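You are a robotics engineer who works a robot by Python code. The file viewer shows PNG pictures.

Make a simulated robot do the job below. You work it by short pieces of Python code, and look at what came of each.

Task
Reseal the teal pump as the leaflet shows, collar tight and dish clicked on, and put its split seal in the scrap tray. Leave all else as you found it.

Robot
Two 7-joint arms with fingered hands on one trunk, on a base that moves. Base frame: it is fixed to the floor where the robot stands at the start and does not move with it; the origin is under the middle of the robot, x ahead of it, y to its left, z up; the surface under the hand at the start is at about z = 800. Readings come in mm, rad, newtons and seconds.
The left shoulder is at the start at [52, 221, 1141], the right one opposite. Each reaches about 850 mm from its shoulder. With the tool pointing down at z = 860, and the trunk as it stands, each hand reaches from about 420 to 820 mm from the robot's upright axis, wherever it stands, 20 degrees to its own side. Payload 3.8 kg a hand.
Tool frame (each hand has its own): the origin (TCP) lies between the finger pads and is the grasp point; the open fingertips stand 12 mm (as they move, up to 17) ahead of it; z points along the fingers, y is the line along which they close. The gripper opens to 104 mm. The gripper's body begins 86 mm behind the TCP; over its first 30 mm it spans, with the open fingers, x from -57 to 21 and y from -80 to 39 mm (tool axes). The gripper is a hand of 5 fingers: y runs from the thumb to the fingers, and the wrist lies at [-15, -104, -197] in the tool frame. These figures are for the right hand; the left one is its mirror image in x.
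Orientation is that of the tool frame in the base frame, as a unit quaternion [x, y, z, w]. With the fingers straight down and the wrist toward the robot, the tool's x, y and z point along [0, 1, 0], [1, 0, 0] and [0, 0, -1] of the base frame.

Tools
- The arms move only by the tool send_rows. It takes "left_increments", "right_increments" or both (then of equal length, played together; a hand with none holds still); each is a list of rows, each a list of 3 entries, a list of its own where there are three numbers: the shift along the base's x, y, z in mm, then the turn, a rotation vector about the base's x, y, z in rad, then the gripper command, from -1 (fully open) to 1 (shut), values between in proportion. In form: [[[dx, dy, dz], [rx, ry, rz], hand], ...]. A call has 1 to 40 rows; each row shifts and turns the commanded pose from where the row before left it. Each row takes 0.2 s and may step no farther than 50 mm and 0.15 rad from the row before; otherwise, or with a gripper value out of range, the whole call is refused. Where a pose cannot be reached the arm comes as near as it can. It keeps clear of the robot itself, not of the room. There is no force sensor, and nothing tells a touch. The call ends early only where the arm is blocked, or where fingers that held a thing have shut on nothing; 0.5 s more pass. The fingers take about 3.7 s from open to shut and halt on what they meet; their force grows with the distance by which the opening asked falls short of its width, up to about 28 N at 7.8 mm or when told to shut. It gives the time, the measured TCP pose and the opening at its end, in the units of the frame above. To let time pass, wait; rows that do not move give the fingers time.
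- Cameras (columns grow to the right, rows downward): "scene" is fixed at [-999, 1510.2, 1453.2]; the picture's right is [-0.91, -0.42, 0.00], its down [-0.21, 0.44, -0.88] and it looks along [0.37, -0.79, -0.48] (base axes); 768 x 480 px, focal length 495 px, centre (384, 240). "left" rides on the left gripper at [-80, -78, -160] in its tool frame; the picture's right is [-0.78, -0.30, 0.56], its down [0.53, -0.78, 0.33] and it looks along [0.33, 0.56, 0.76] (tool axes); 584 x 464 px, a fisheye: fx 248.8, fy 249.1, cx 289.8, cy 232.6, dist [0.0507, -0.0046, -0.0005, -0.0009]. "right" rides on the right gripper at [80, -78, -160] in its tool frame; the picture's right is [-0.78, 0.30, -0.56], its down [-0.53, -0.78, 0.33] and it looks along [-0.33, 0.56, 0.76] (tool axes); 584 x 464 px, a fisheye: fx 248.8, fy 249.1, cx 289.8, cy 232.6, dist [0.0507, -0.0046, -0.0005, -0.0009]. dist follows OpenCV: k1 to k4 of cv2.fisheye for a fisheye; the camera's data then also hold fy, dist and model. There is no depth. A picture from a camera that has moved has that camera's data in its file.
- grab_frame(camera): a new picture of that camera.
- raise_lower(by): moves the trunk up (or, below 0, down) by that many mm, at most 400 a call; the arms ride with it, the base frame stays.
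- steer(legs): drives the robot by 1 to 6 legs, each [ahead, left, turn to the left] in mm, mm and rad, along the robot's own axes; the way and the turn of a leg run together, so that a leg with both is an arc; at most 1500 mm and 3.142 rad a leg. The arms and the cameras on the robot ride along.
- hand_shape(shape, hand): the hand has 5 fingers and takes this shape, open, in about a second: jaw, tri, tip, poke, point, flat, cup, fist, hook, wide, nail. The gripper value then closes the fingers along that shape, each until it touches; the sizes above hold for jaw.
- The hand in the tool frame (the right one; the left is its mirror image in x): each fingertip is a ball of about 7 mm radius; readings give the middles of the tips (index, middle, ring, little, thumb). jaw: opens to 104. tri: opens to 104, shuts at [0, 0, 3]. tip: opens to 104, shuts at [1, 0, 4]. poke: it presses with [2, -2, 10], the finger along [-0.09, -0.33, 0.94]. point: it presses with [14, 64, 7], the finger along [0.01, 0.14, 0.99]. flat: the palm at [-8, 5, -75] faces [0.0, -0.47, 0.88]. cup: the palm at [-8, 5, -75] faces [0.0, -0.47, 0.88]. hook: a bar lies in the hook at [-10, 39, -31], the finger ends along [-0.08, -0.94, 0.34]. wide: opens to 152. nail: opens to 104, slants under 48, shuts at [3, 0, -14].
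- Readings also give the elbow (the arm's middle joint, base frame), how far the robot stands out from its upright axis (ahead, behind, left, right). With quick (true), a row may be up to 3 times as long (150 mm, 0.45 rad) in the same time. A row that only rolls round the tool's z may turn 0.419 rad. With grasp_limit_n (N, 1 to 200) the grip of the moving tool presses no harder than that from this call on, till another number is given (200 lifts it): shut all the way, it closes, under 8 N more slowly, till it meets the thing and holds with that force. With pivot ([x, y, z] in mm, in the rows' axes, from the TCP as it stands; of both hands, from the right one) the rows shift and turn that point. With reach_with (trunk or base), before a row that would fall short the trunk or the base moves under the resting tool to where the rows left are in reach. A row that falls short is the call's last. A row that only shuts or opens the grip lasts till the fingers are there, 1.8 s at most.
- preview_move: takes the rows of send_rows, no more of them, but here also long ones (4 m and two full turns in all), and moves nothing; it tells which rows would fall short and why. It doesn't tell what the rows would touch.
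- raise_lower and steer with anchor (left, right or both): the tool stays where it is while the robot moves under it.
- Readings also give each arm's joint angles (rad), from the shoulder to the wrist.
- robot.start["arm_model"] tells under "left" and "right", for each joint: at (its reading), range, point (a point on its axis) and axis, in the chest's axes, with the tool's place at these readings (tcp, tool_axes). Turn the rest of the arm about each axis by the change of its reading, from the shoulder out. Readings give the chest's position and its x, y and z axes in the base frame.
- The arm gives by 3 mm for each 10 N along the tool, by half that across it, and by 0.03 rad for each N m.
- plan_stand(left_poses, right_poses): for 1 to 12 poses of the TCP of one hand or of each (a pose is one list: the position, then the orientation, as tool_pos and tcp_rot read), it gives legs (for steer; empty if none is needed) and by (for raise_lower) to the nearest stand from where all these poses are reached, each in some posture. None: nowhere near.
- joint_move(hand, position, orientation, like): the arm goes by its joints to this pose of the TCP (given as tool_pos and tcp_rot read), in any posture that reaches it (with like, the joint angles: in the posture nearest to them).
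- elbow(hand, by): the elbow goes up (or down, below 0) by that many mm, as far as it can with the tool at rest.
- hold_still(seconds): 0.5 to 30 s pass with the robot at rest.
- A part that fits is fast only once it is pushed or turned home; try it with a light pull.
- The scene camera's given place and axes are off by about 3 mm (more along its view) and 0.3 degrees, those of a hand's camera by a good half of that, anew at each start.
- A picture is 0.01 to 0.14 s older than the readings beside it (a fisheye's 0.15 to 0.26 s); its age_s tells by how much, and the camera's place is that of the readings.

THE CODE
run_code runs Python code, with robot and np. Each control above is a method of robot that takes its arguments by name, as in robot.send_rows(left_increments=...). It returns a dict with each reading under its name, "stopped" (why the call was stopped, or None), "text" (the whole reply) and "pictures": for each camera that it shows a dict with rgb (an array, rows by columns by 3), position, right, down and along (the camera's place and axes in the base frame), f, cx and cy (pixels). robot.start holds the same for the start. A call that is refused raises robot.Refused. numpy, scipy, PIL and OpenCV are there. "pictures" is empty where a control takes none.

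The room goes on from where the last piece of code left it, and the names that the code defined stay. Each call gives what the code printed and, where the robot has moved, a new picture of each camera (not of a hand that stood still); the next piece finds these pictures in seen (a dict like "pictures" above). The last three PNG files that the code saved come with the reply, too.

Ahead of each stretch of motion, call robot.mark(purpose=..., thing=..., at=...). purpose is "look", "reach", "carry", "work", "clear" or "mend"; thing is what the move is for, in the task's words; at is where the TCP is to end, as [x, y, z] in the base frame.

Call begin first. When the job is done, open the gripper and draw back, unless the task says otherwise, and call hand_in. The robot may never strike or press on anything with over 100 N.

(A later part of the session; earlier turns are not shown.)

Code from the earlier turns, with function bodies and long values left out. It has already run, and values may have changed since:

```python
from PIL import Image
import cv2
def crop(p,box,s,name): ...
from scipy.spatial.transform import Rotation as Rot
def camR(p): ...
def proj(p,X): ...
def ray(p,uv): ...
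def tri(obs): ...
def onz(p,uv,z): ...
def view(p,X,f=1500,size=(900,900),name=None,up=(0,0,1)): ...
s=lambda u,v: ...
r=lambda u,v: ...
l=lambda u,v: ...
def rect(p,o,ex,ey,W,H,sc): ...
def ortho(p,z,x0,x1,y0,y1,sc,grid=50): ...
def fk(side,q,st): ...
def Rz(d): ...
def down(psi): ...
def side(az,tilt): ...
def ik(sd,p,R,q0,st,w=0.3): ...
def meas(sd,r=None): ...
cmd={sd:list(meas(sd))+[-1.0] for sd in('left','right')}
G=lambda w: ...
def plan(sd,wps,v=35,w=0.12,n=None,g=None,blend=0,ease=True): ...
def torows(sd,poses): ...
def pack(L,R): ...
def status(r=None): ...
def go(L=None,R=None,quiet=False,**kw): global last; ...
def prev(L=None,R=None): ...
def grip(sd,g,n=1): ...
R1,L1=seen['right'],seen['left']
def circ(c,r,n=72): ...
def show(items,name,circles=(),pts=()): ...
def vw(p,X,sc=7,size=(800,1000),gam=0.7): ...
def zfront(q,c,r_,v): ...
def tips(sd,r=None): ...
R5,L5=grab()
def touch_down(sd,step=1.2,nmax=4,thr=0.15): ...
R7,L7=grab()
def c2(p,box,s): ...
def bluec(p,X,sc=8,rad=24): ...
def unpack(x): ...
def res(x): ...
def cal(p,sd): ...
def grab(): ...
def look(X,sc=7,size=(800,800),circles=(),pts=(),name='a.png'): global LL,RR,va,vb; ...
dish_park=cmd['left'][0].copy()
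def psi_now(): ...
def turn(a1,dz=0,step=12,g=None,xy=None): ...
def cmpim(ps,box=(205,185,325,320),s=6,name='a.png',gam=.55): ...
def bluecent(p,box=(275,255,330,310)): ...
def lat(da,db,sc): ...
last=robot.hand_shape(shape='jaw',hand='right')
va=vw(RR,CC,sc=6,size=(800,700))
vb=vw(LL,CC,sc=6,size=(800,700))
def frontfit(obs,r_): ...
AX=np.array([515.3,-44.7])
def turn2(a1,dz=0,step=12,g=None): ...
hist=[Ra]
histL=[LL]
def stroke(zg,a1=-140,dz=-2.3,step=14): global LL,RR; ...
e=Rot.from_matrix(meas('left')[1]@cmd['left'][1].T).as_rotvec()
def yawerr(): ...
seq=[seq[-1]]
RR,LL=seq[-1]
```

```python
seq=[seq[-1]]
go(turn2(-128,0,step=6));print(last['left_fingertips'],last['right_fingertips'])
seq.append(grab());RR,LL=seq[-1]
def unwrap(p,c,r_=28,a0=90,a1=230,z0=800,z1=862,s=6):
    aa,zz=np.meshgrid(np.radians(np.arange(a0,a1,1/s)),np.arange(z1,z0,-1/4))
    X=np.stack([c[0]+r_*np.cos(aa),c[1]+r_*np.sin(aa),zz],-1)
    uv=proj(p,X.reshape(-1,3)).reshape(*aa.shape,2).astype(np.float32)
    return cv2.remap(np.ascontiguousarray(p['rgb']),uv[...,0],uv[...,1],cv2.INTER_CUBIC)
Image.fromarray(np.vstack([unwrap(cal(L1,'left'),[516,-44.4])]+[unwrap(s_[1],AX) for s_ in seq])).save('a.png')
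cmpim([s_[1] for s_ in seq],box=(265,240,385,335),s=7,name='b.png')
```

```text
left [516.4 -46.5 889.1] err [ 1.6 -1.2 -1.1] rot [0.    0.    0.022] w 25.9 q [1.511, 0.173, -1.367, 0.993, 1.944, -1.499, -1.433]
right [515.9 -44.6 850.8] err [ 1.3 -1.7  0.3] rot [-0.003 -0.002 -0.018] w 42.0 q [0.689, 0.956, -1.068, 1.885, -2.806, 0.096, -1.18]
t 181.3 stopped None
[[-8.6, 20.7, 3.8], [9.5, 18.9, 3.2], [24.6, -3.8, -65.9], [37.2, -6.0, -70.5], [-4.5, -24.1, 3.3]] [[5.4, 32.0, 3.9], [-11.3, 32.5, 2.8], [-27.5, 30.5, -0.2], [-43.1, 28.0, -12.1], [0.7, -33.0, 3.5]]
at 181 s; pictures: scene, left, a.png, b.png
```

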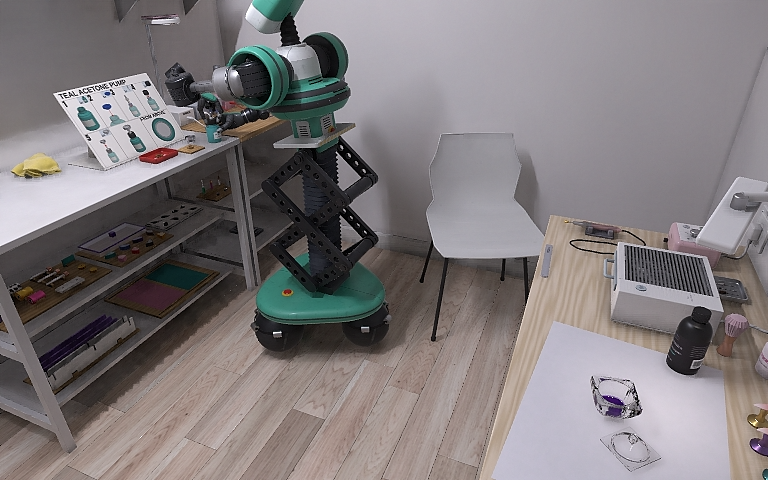

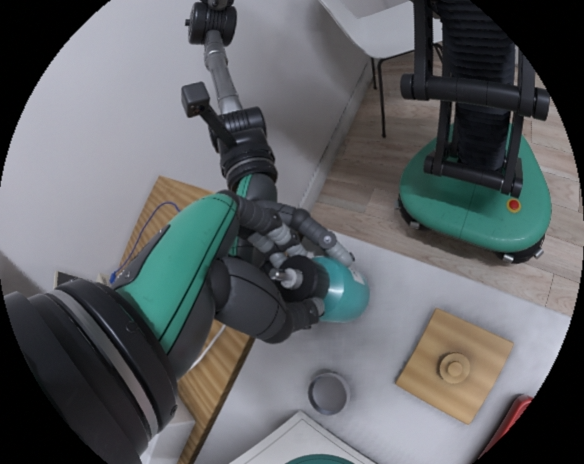

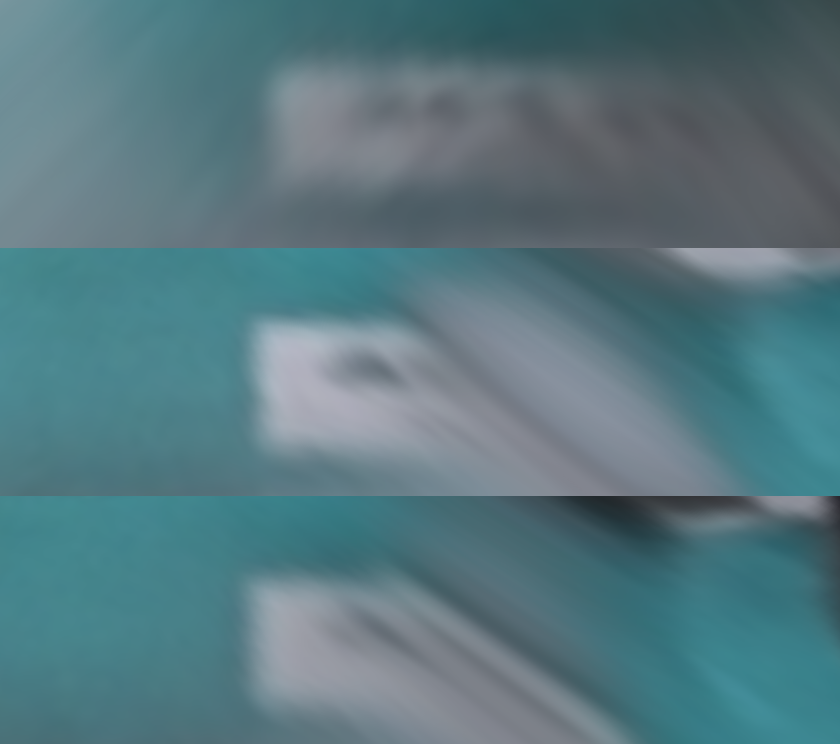

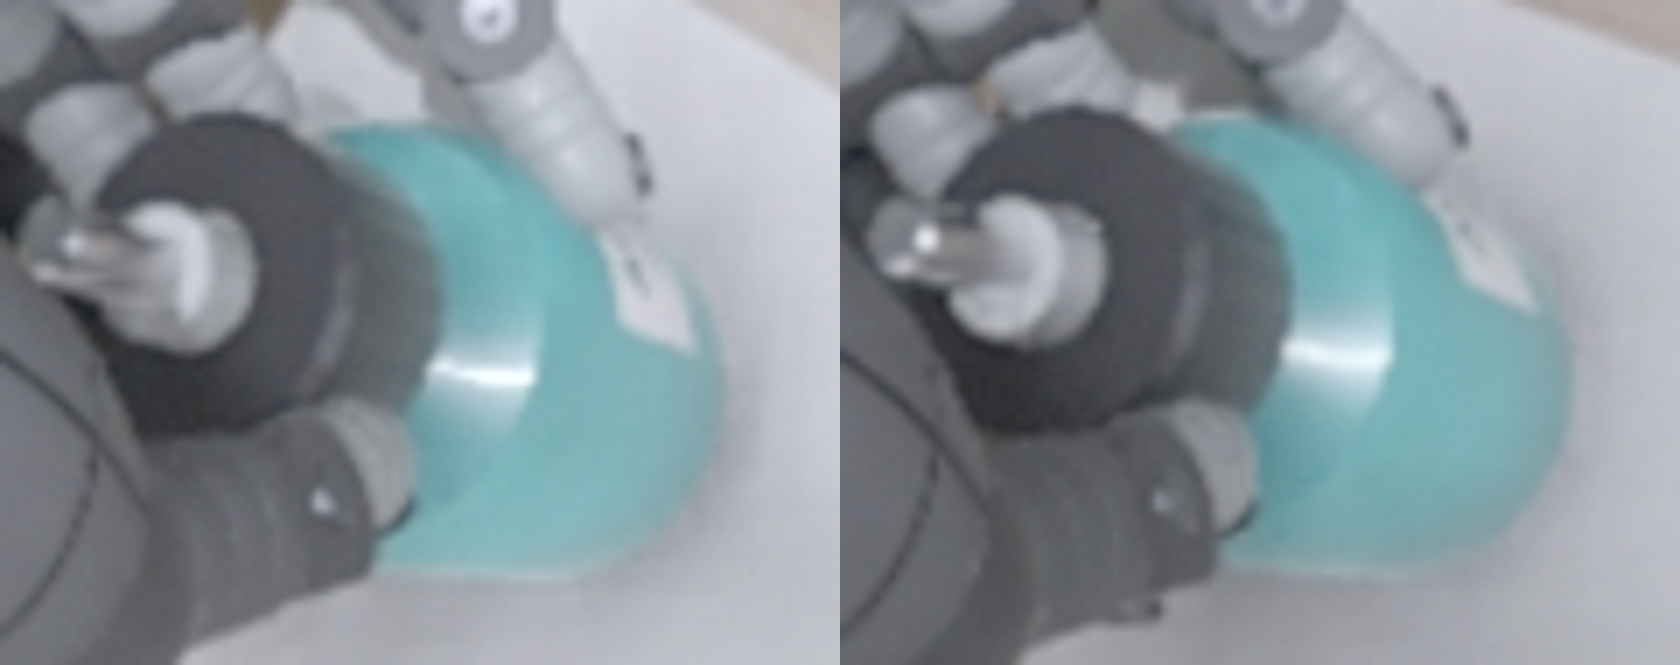

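```python
seq=[seq[-1]]
go(turn2(-139,0,step=6));print(last['left_fingertips'],last['right_fingertips'])
seq.append(grab());RR,LL=seq[-1]
Image.fromarray(np.vstack([unwrap(s_[1],AX) for s_ in seq])).save('a.png')
cmpim([s_[1] for s_ in seq],box=(265,240,385,335),s=7,name='b.png')
```

```text
left [516.6 -46.2 888.7] err [ 1.9 -1.  -1.5] rot [-0.003  0.003  0.027] w 26.0 q [1.527, 0.073, -1.363, 0.831, 1.948, -1.635, -1.635]
right [516.2 -44.2 850.5] err [ 1.6 -1.3  0. ] rot [-0.003 -0.004 -0.026] w 41.7 q [0.674, 0.951, -1.052, 1.888, -2.813, 0.108, -1.182]
t 182.4 stopped None
[[-7.4, 21.2, 3.9], [9.5, 18.9, 3.2], [24.6, -3.8, -65.9], [37.2, -6.0, -70.5], [-4.5, -24.1, 3.3]] [[6.1, 31.3, 3.3], [-10.9, 30.4, 2.8], [-27.4, 30.2, -0.1], [-43.1, 28.0, -12.1], [1.2, -34.4, 2.8]]
at 182 s; pictures: scene, left, a.png, b.png
```

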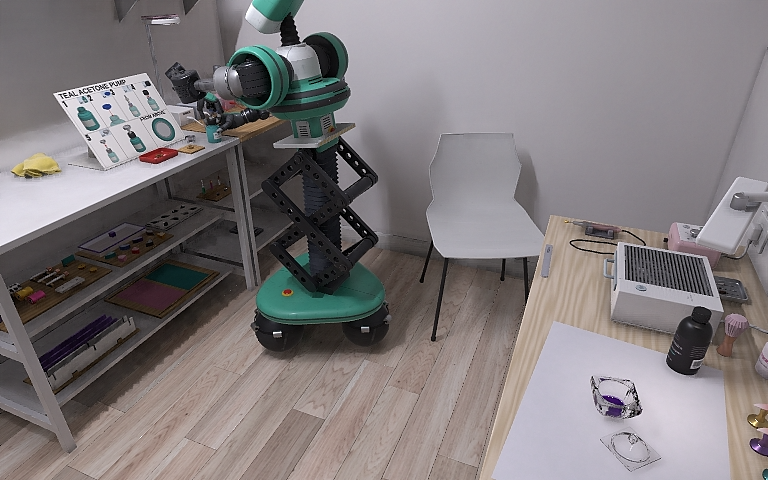

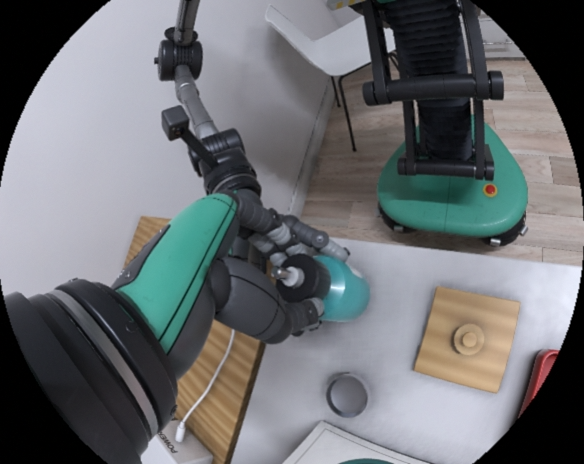

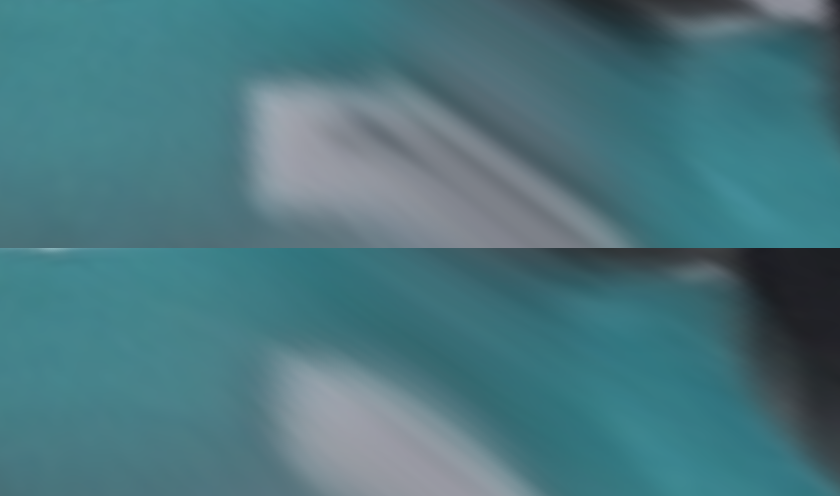

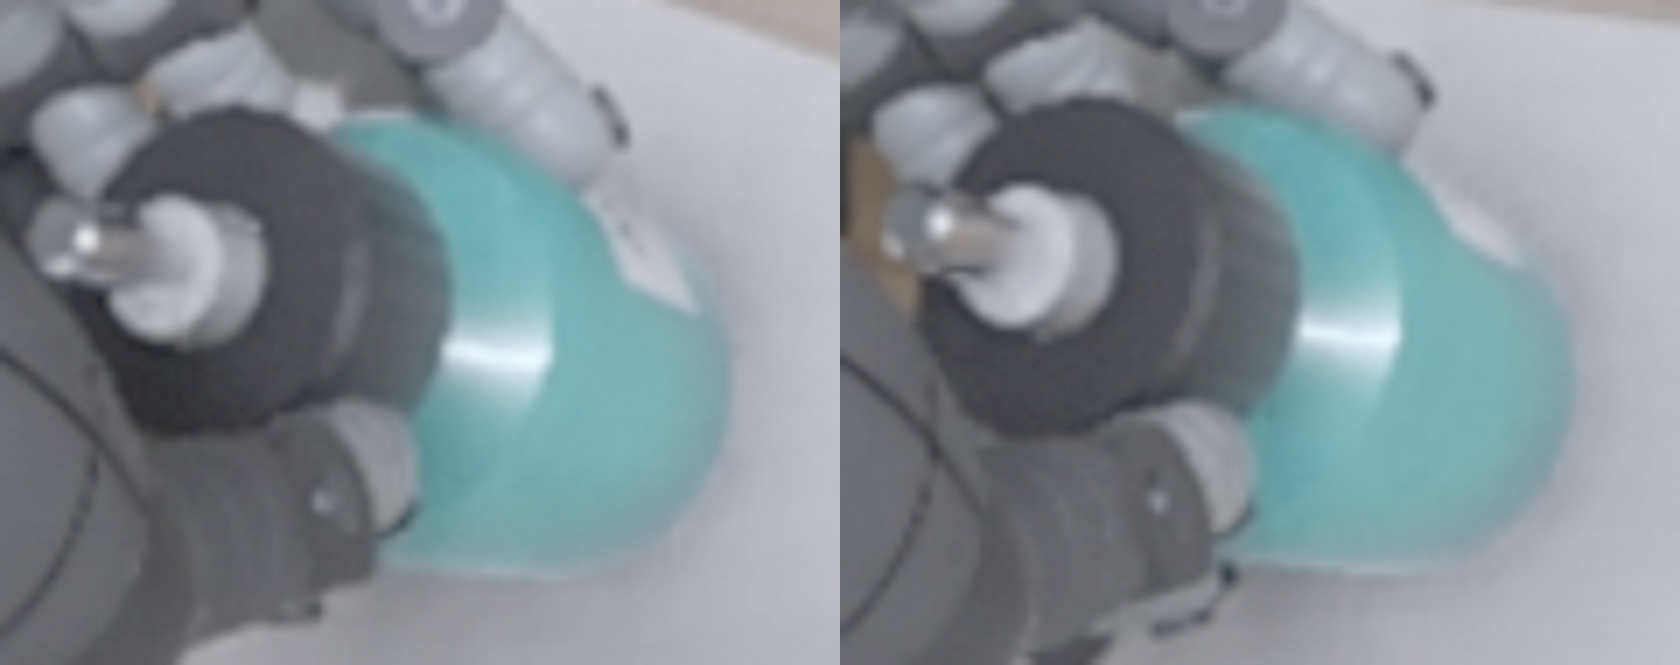

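```python
robot.mark(purpose='clear',thing='collar',at=[*AX,950])
go(grip('left',G(54)),quiet=True)
robot.mark(purpose='reach',thing='dish',at=dish_park.tolist())
DP2=np.array([606.0,-1.0])
go(plan('left',[(np.r_[AX,955],down(-128)),([592,-8,945],down(-82)),(np.r_[DP2,880],down(-60)),(np.r_[DP2,842],None)],v=30,w=.13,blend=1,g=G(56)))
look(np.r_[DP2,820],circles=[(np.r_[DP2,822],20.3)])
cmpim([R5,RR],box=(205,200,325,320),s=7,name='b.png')
```

```text
left [606.   -1.4 841.7] err [ 0.  -0.4 -0.3] rot [0.003 0.005 0.007] w 56.0 q [1.492, 0.424, -1.524, 1.241, 1.571, -0.838, -0.298]
right [515.5 -42.9 850.3] err [ 0.9  0.  -0.2] rot [-0.004 -0.002  0.001] w 42.1 q [0.735, 0.969, -1.117, 1.878, -2.786, 0.075, -1.178]
t 187.5 stopped None
at 188 s; pictures: scene, left, a.png, b.png
```

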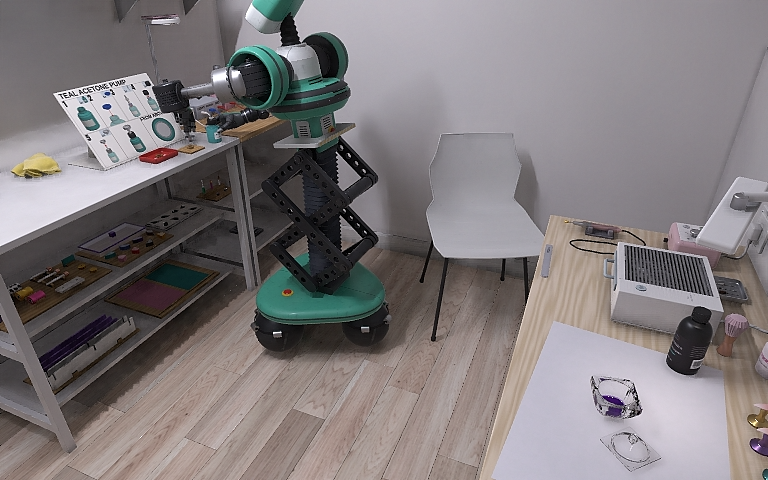

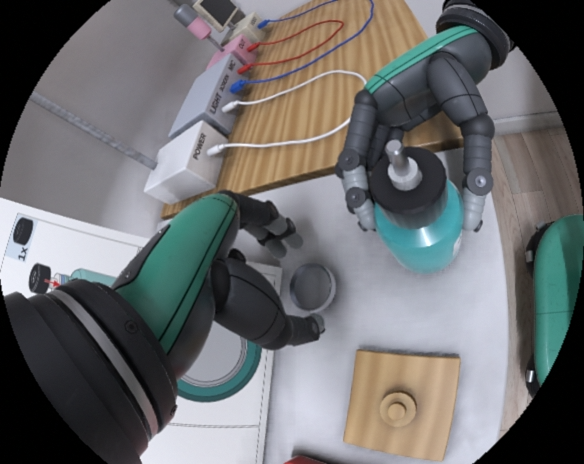

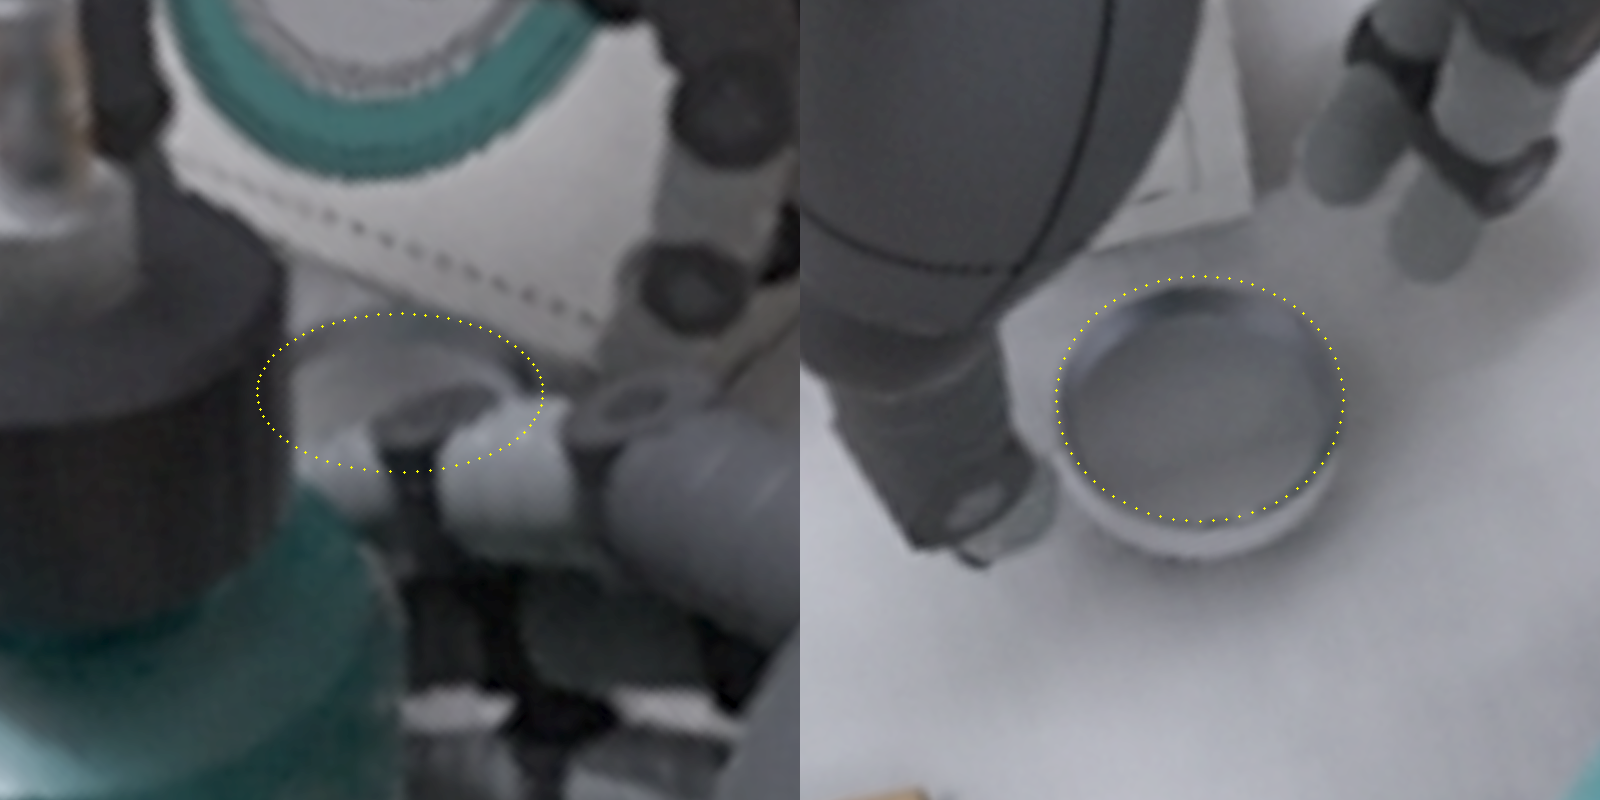

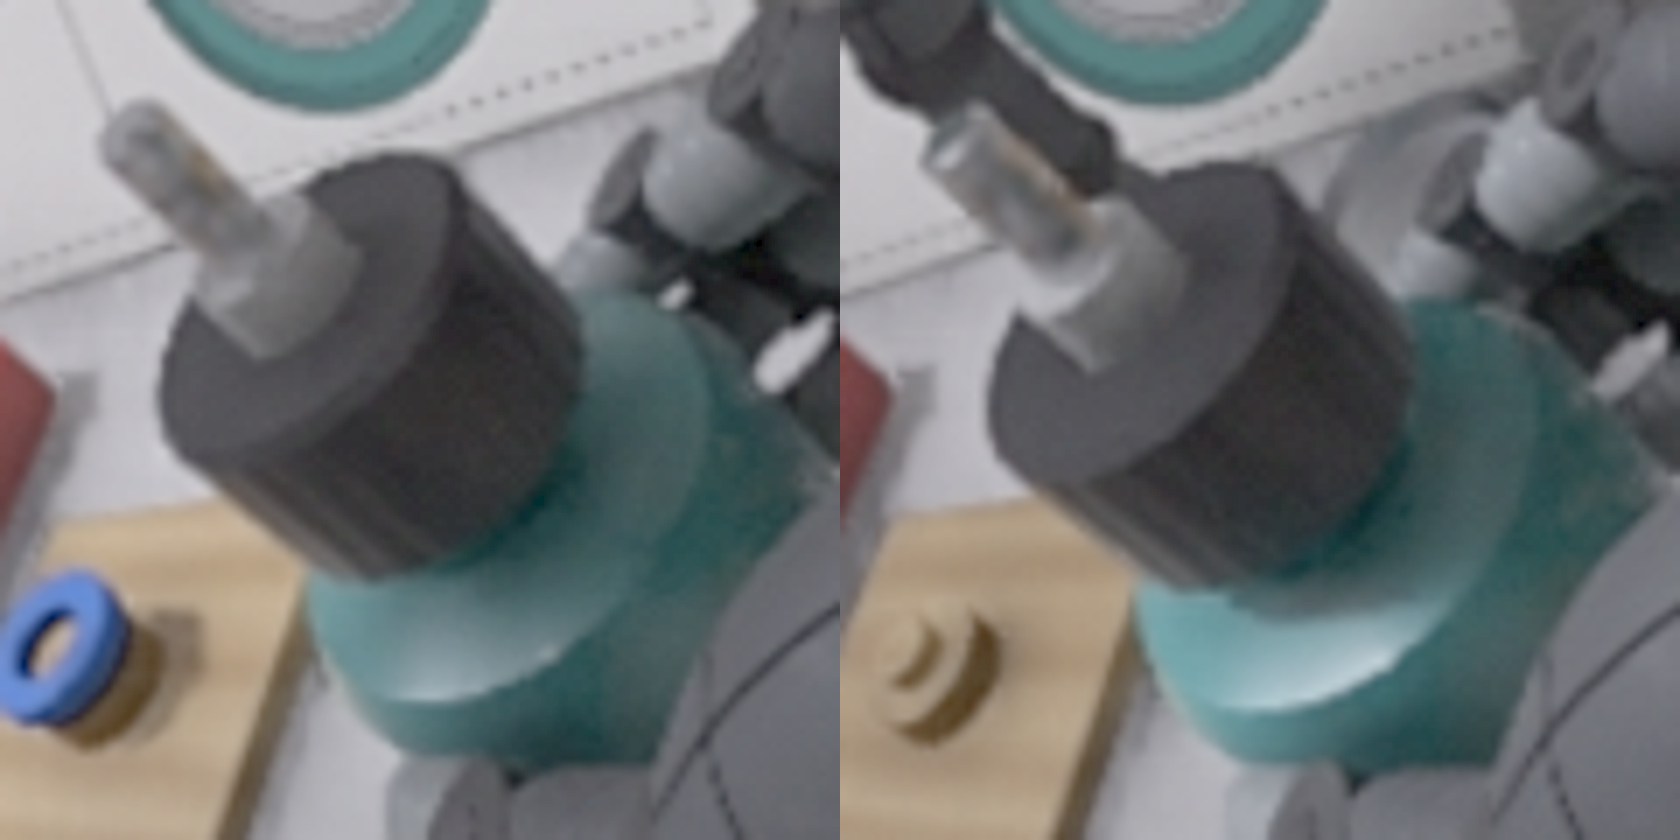

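```python
Dc=onz(vb,(399,402),822);print(Dc)
Rtight,Ltight=RR,LL
go(plan('left',[(np.r_[Dc[:2]+[-0.2,0.3],822.7],None)],v=6,g=G(47)));print(last['left_fingertips'],tips('left')[[0,1,4]].round(1))
look(np.r_[Dc[:2],820],sc=8,circles=[(Dc,20.3)],pts=tips('left')[[0,1,4]])
cmpim([L7,LL],box=(260,240,340,330),s=9,name='b.png')
```

```text
[604.5  -0.5 822. ]
left [604.4  -1.5 821.1] err [ 0.1 -1.3 -1.6] rot [0.003 0.005 0.005] w 47.0 q [1.477, 0.419, -1.553, 1.227, 1.578, -0.798, -0.312]
right [515.5 -42.9 850.3] err [ 0.9  0.  -0.2] rot [-0.004 -0.002  0.001] w 42.5 q [0.733, 0.969, -1.117, 1.876, -2.787, 0.075, -1.178]
t 189.2 stopped None
[[-8.3, 30.3, 3.8], [9.3, 31.0, 2.5], [24.8, -7.0, -55.1], [36.2, -8.1, -62.2], [-0.4, -31.6, 2.8]] [[612.5 -31.8 817.2]
 [628.  -23.6 818.4]
 [588.1  25.6 818.5]]
at 189 s; pictures: scene, left, a.png, b.png
```

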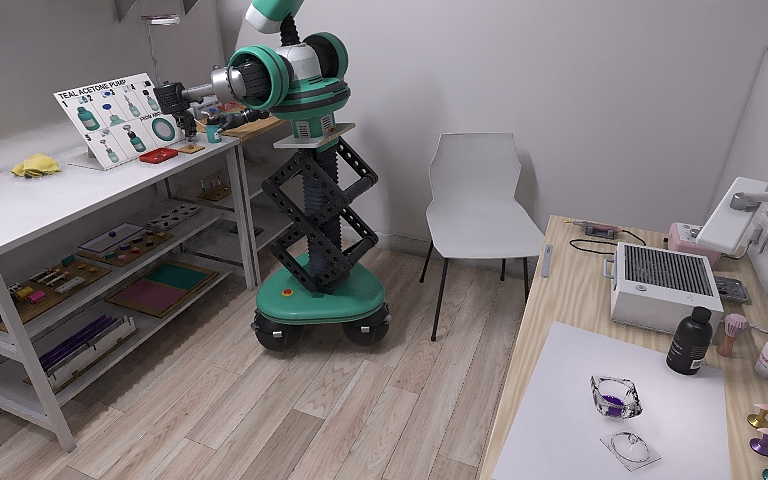

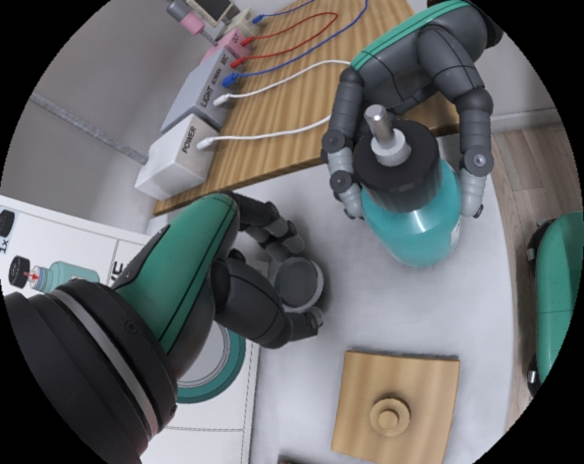

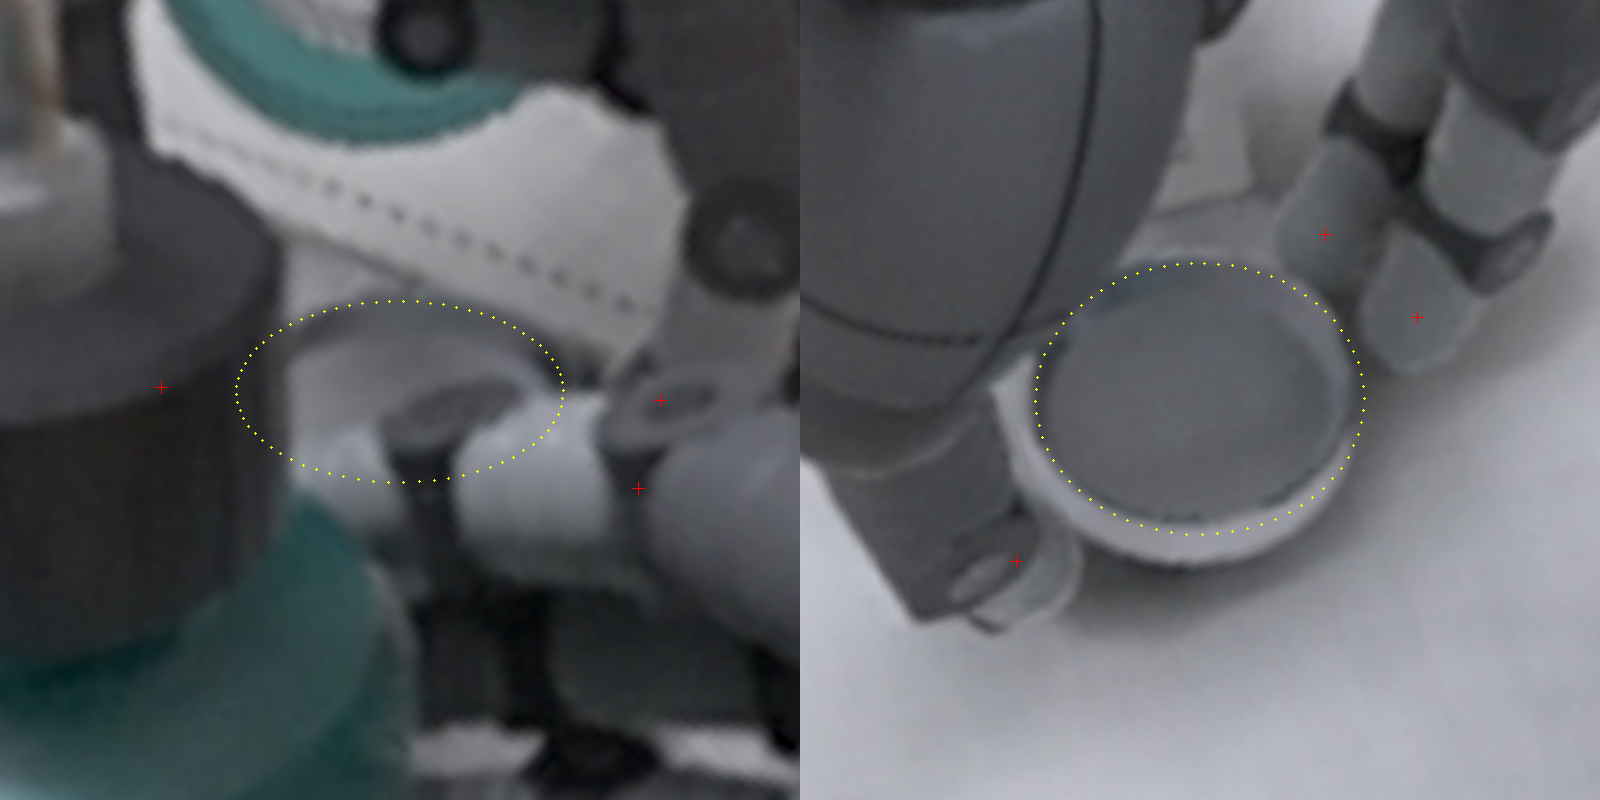

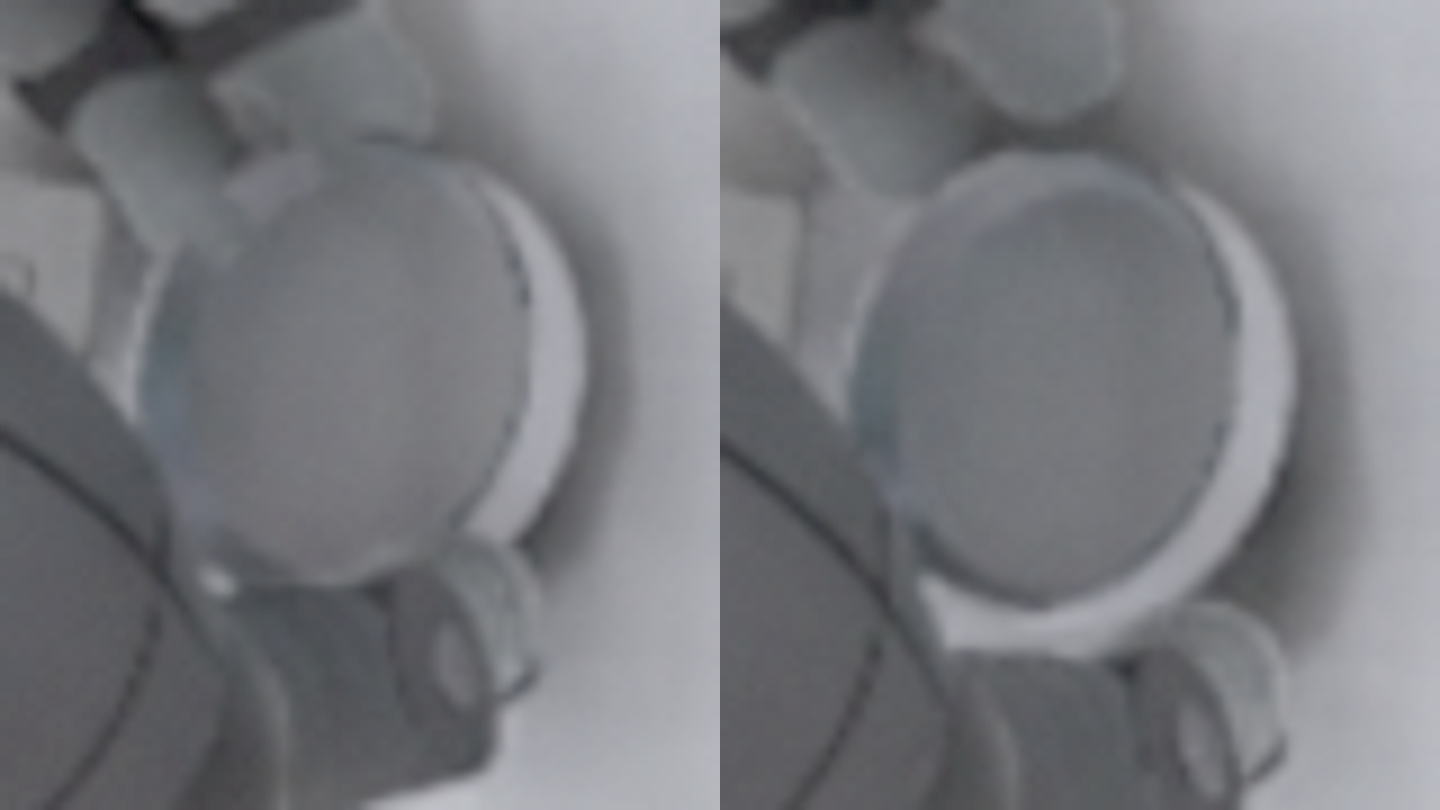

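```python
p,R_,g=cmd['left'];p=p+[0.2,1.3,0.8]
go([(p,R_,g),(p,R_,1.0),(p,R_,1.0)],grasp_limit_n=24);print(last['left_fingertips'])
RR,LL=grab()
cmpim([L7,LL],box=(260,240,340,330),s=9,name='b.png')
```

```text
left [605.9   0.6 823. ] err [ 1.4 -0.5 -0.5] rot [0.003 0.005 0.005] w 31.9 q [1.477, 0.421, -1.55, 1.223, 1.58, -0.801, -0.318]
right [515.6 -42.9 850.2] err [ 1.   0.  -0.3] rot [-0.004 -0.002  0.001] w 42.7 q [0.733, 0.969, -1.117, 1.876, -2.787, 0.075, -1.178]
t 191.1 stopped None
[[-9.0, 22.8, 4.1], [8.7, 24.6, 3.2], [25.3, -7.0, -61.9], [36.3, -7.3, -67.6], [-0.1, -24.0, 3.1]]
at 191 s; pictures: scene, left, b.png
```

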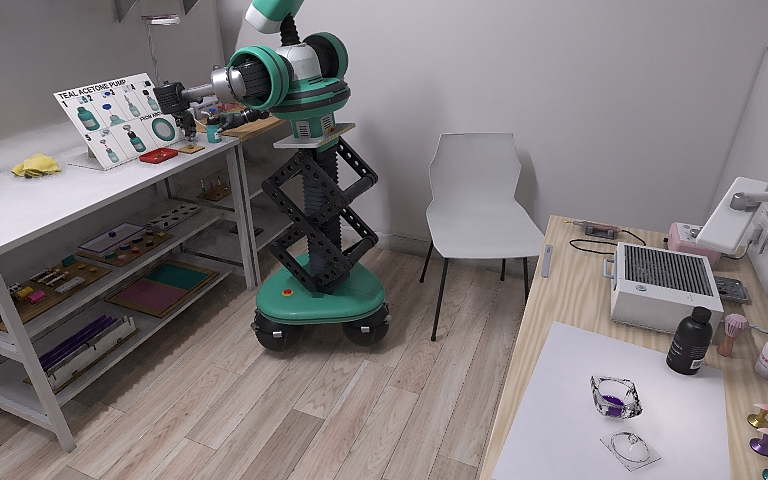

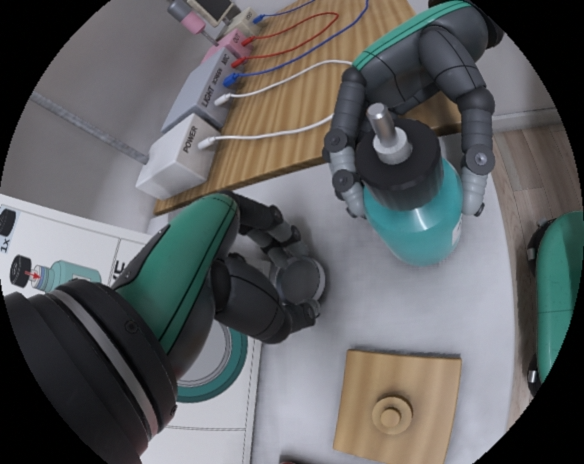

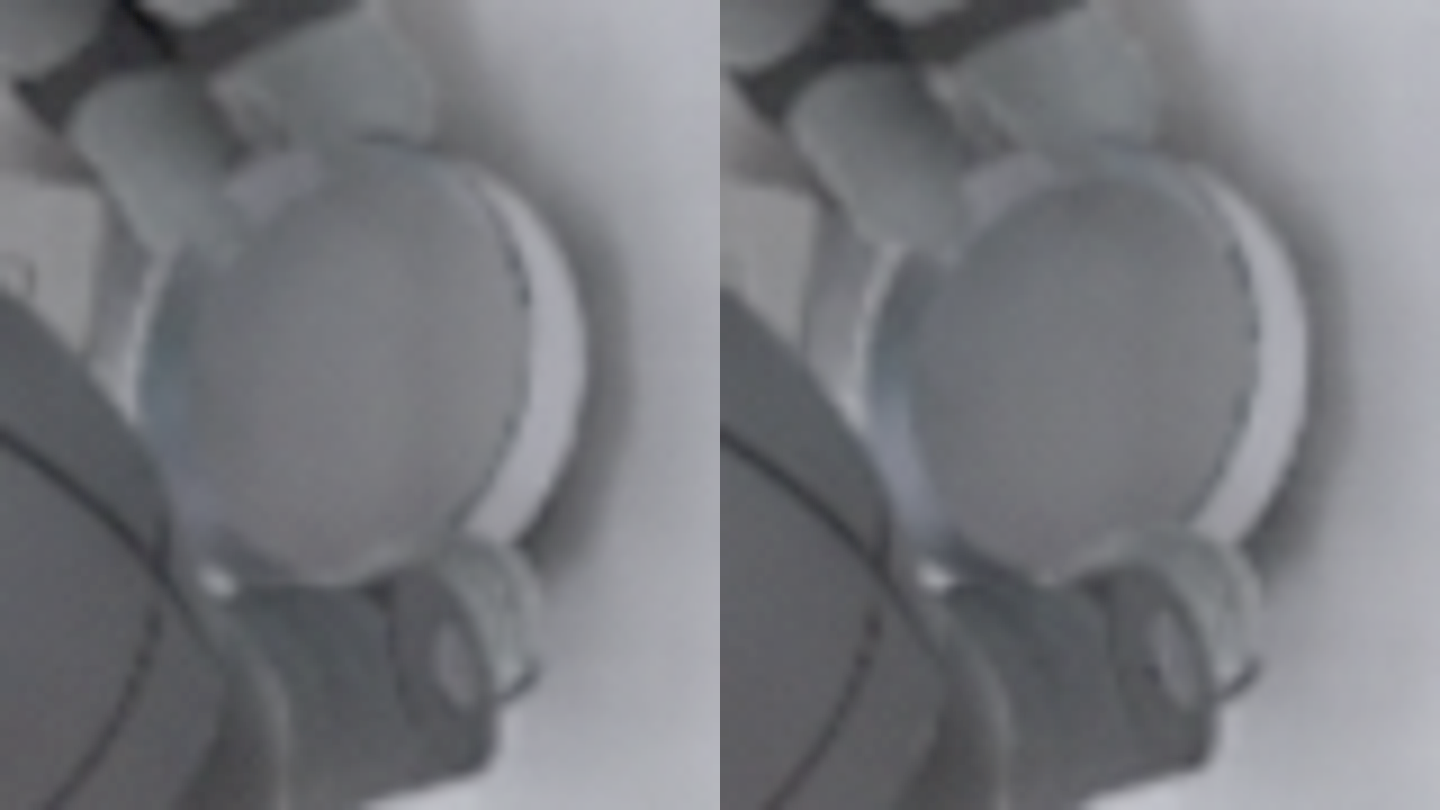

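```python
vaS=vw(RR,[515,-44,915],sc=10,size=(800,600));vbS=vw(LL,[515,-44,915],sc=10,size=(800,600));show([vaS,vbS],'b.png',pts=[[515,-44,922]])
robot.mark(purpose='carry',thing='dish',at=[515,-44,934])
go(plan('left',[([604,0,880],None),([585,-10,960],None),([515,-44,964],None),([515,-44,952],None)],v=26,blend=1));print(last['left_fingertips'])
look([515,-44,925],sc=10,size=(800,900))
```

```text
left [515.2 -45.1 952.5] err [ 0.2 -1.1  0.5] rot [0.001 0.002 0.005] w 31.9 q [1.716, 0.529, -1.543, 1.696, 1.48, -0.96, 0.154]
right [515.6 -42.9 850.3] err [ 1.   0.  -0.2] rot [-0.004 -0.002  0.001] w 42.8 q [0.733, 0.969, -1.117, 1.878, -2.787, 0.075, -1.178]
t 193.8 stopped None
[[-9.0, 22.8, 4.1], [8.7, 24.6, 3.2], [24.5, -4.4, -65.8], [36.8, -6.0, -71.0], [-0.8, -23.5, 2.9]]
at 194 s; pictures: scene, left, b.png, a.png
```

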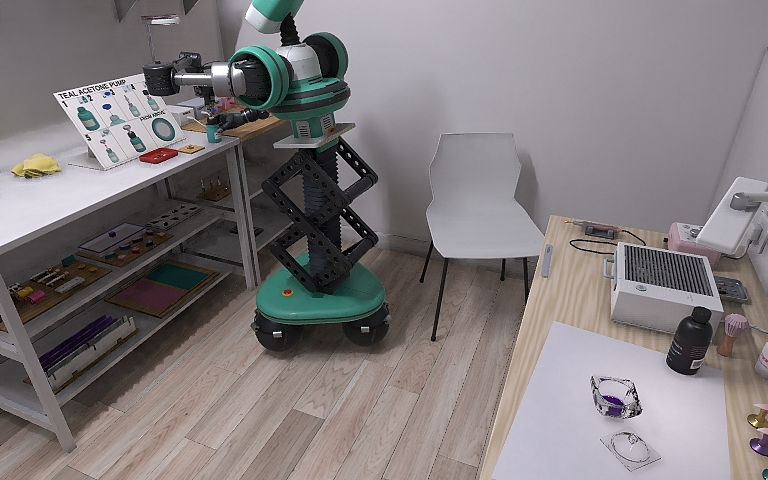

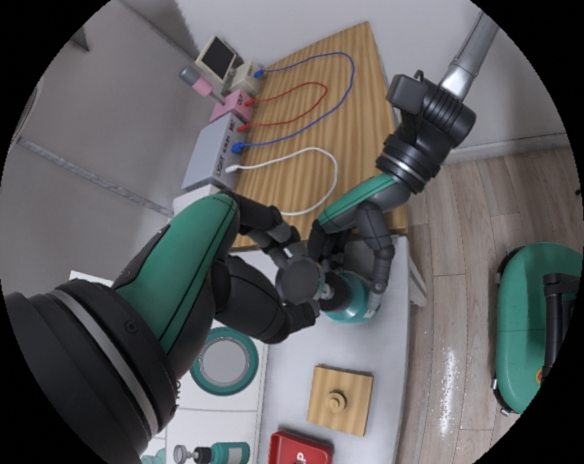

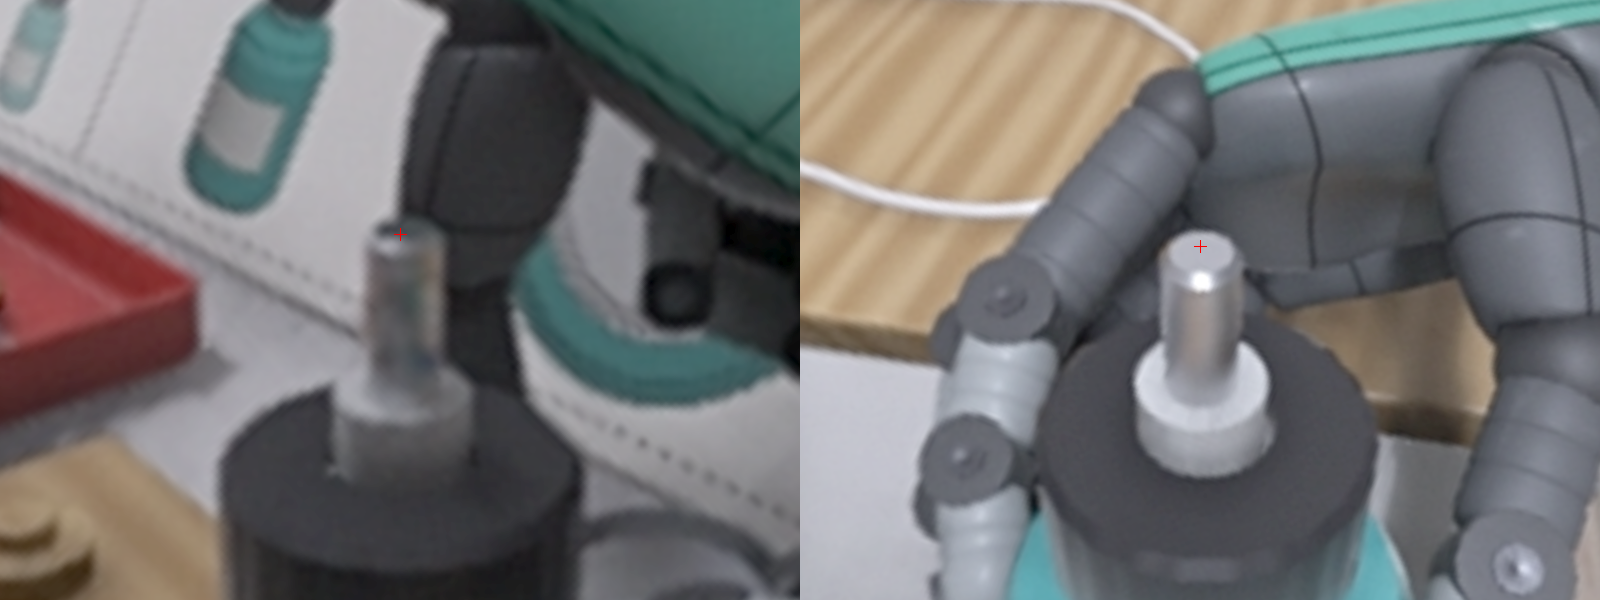

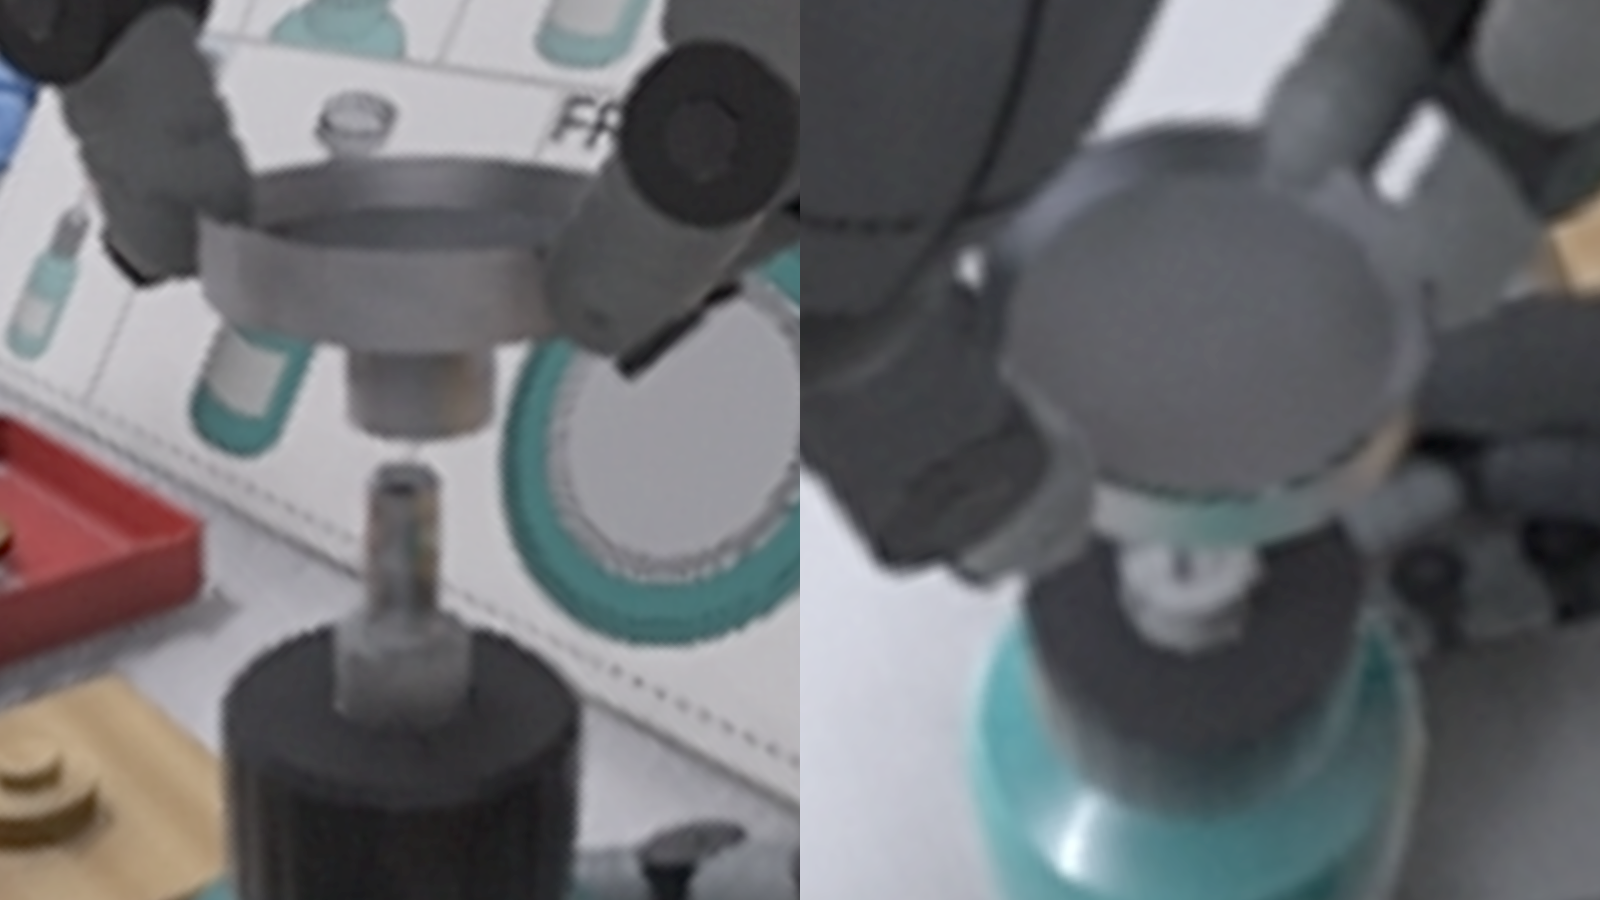

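```python
d=lat(18,19,10);print(d, tri([(va,(426,203)),(vb,(408,305))]),tri([(vaS,(403,232)),(vbS,(400,252))]),zfront(va,[515,-45],7,441))
p,R_,g=cmd['left']
go([(np.r_[p[:2]-d,p[2]-1],R_,g),(np.r_[p[:2]-d,p[2]-3],R_,g)])
look([515,-44,925],sc=10,size=(800,900))
```

```text
[ 0.65908449 -2.10461957] (array([516.3, -45.2, 949.5]), array([-6.9,  4.6,  1.9, -7.8])) (array([515.2, -43.7, 921.9]), array([-3.3,  2.5, -2.7, -2.9])) 928.9
left [514.6 -42.3 947.9] err [ 0.3 -0.4 -1.1] rot [0.003 0.005 0.005] w 31.9 q [1.709, 0.536, -1.545, 1.702, 1.477, -0.955, 0.15]
right [515.9 -43.  850.2] err [ 1.3 -0.1 -0.3] rot [-0.004 -0.002  0.001] w 42.8 q [0.733, 0.969, -1.117, 1.876, -2.787, 0.075, -1.178]
t 194.6 stopped None
at 195 s; pictures: scene, left, a.png
```

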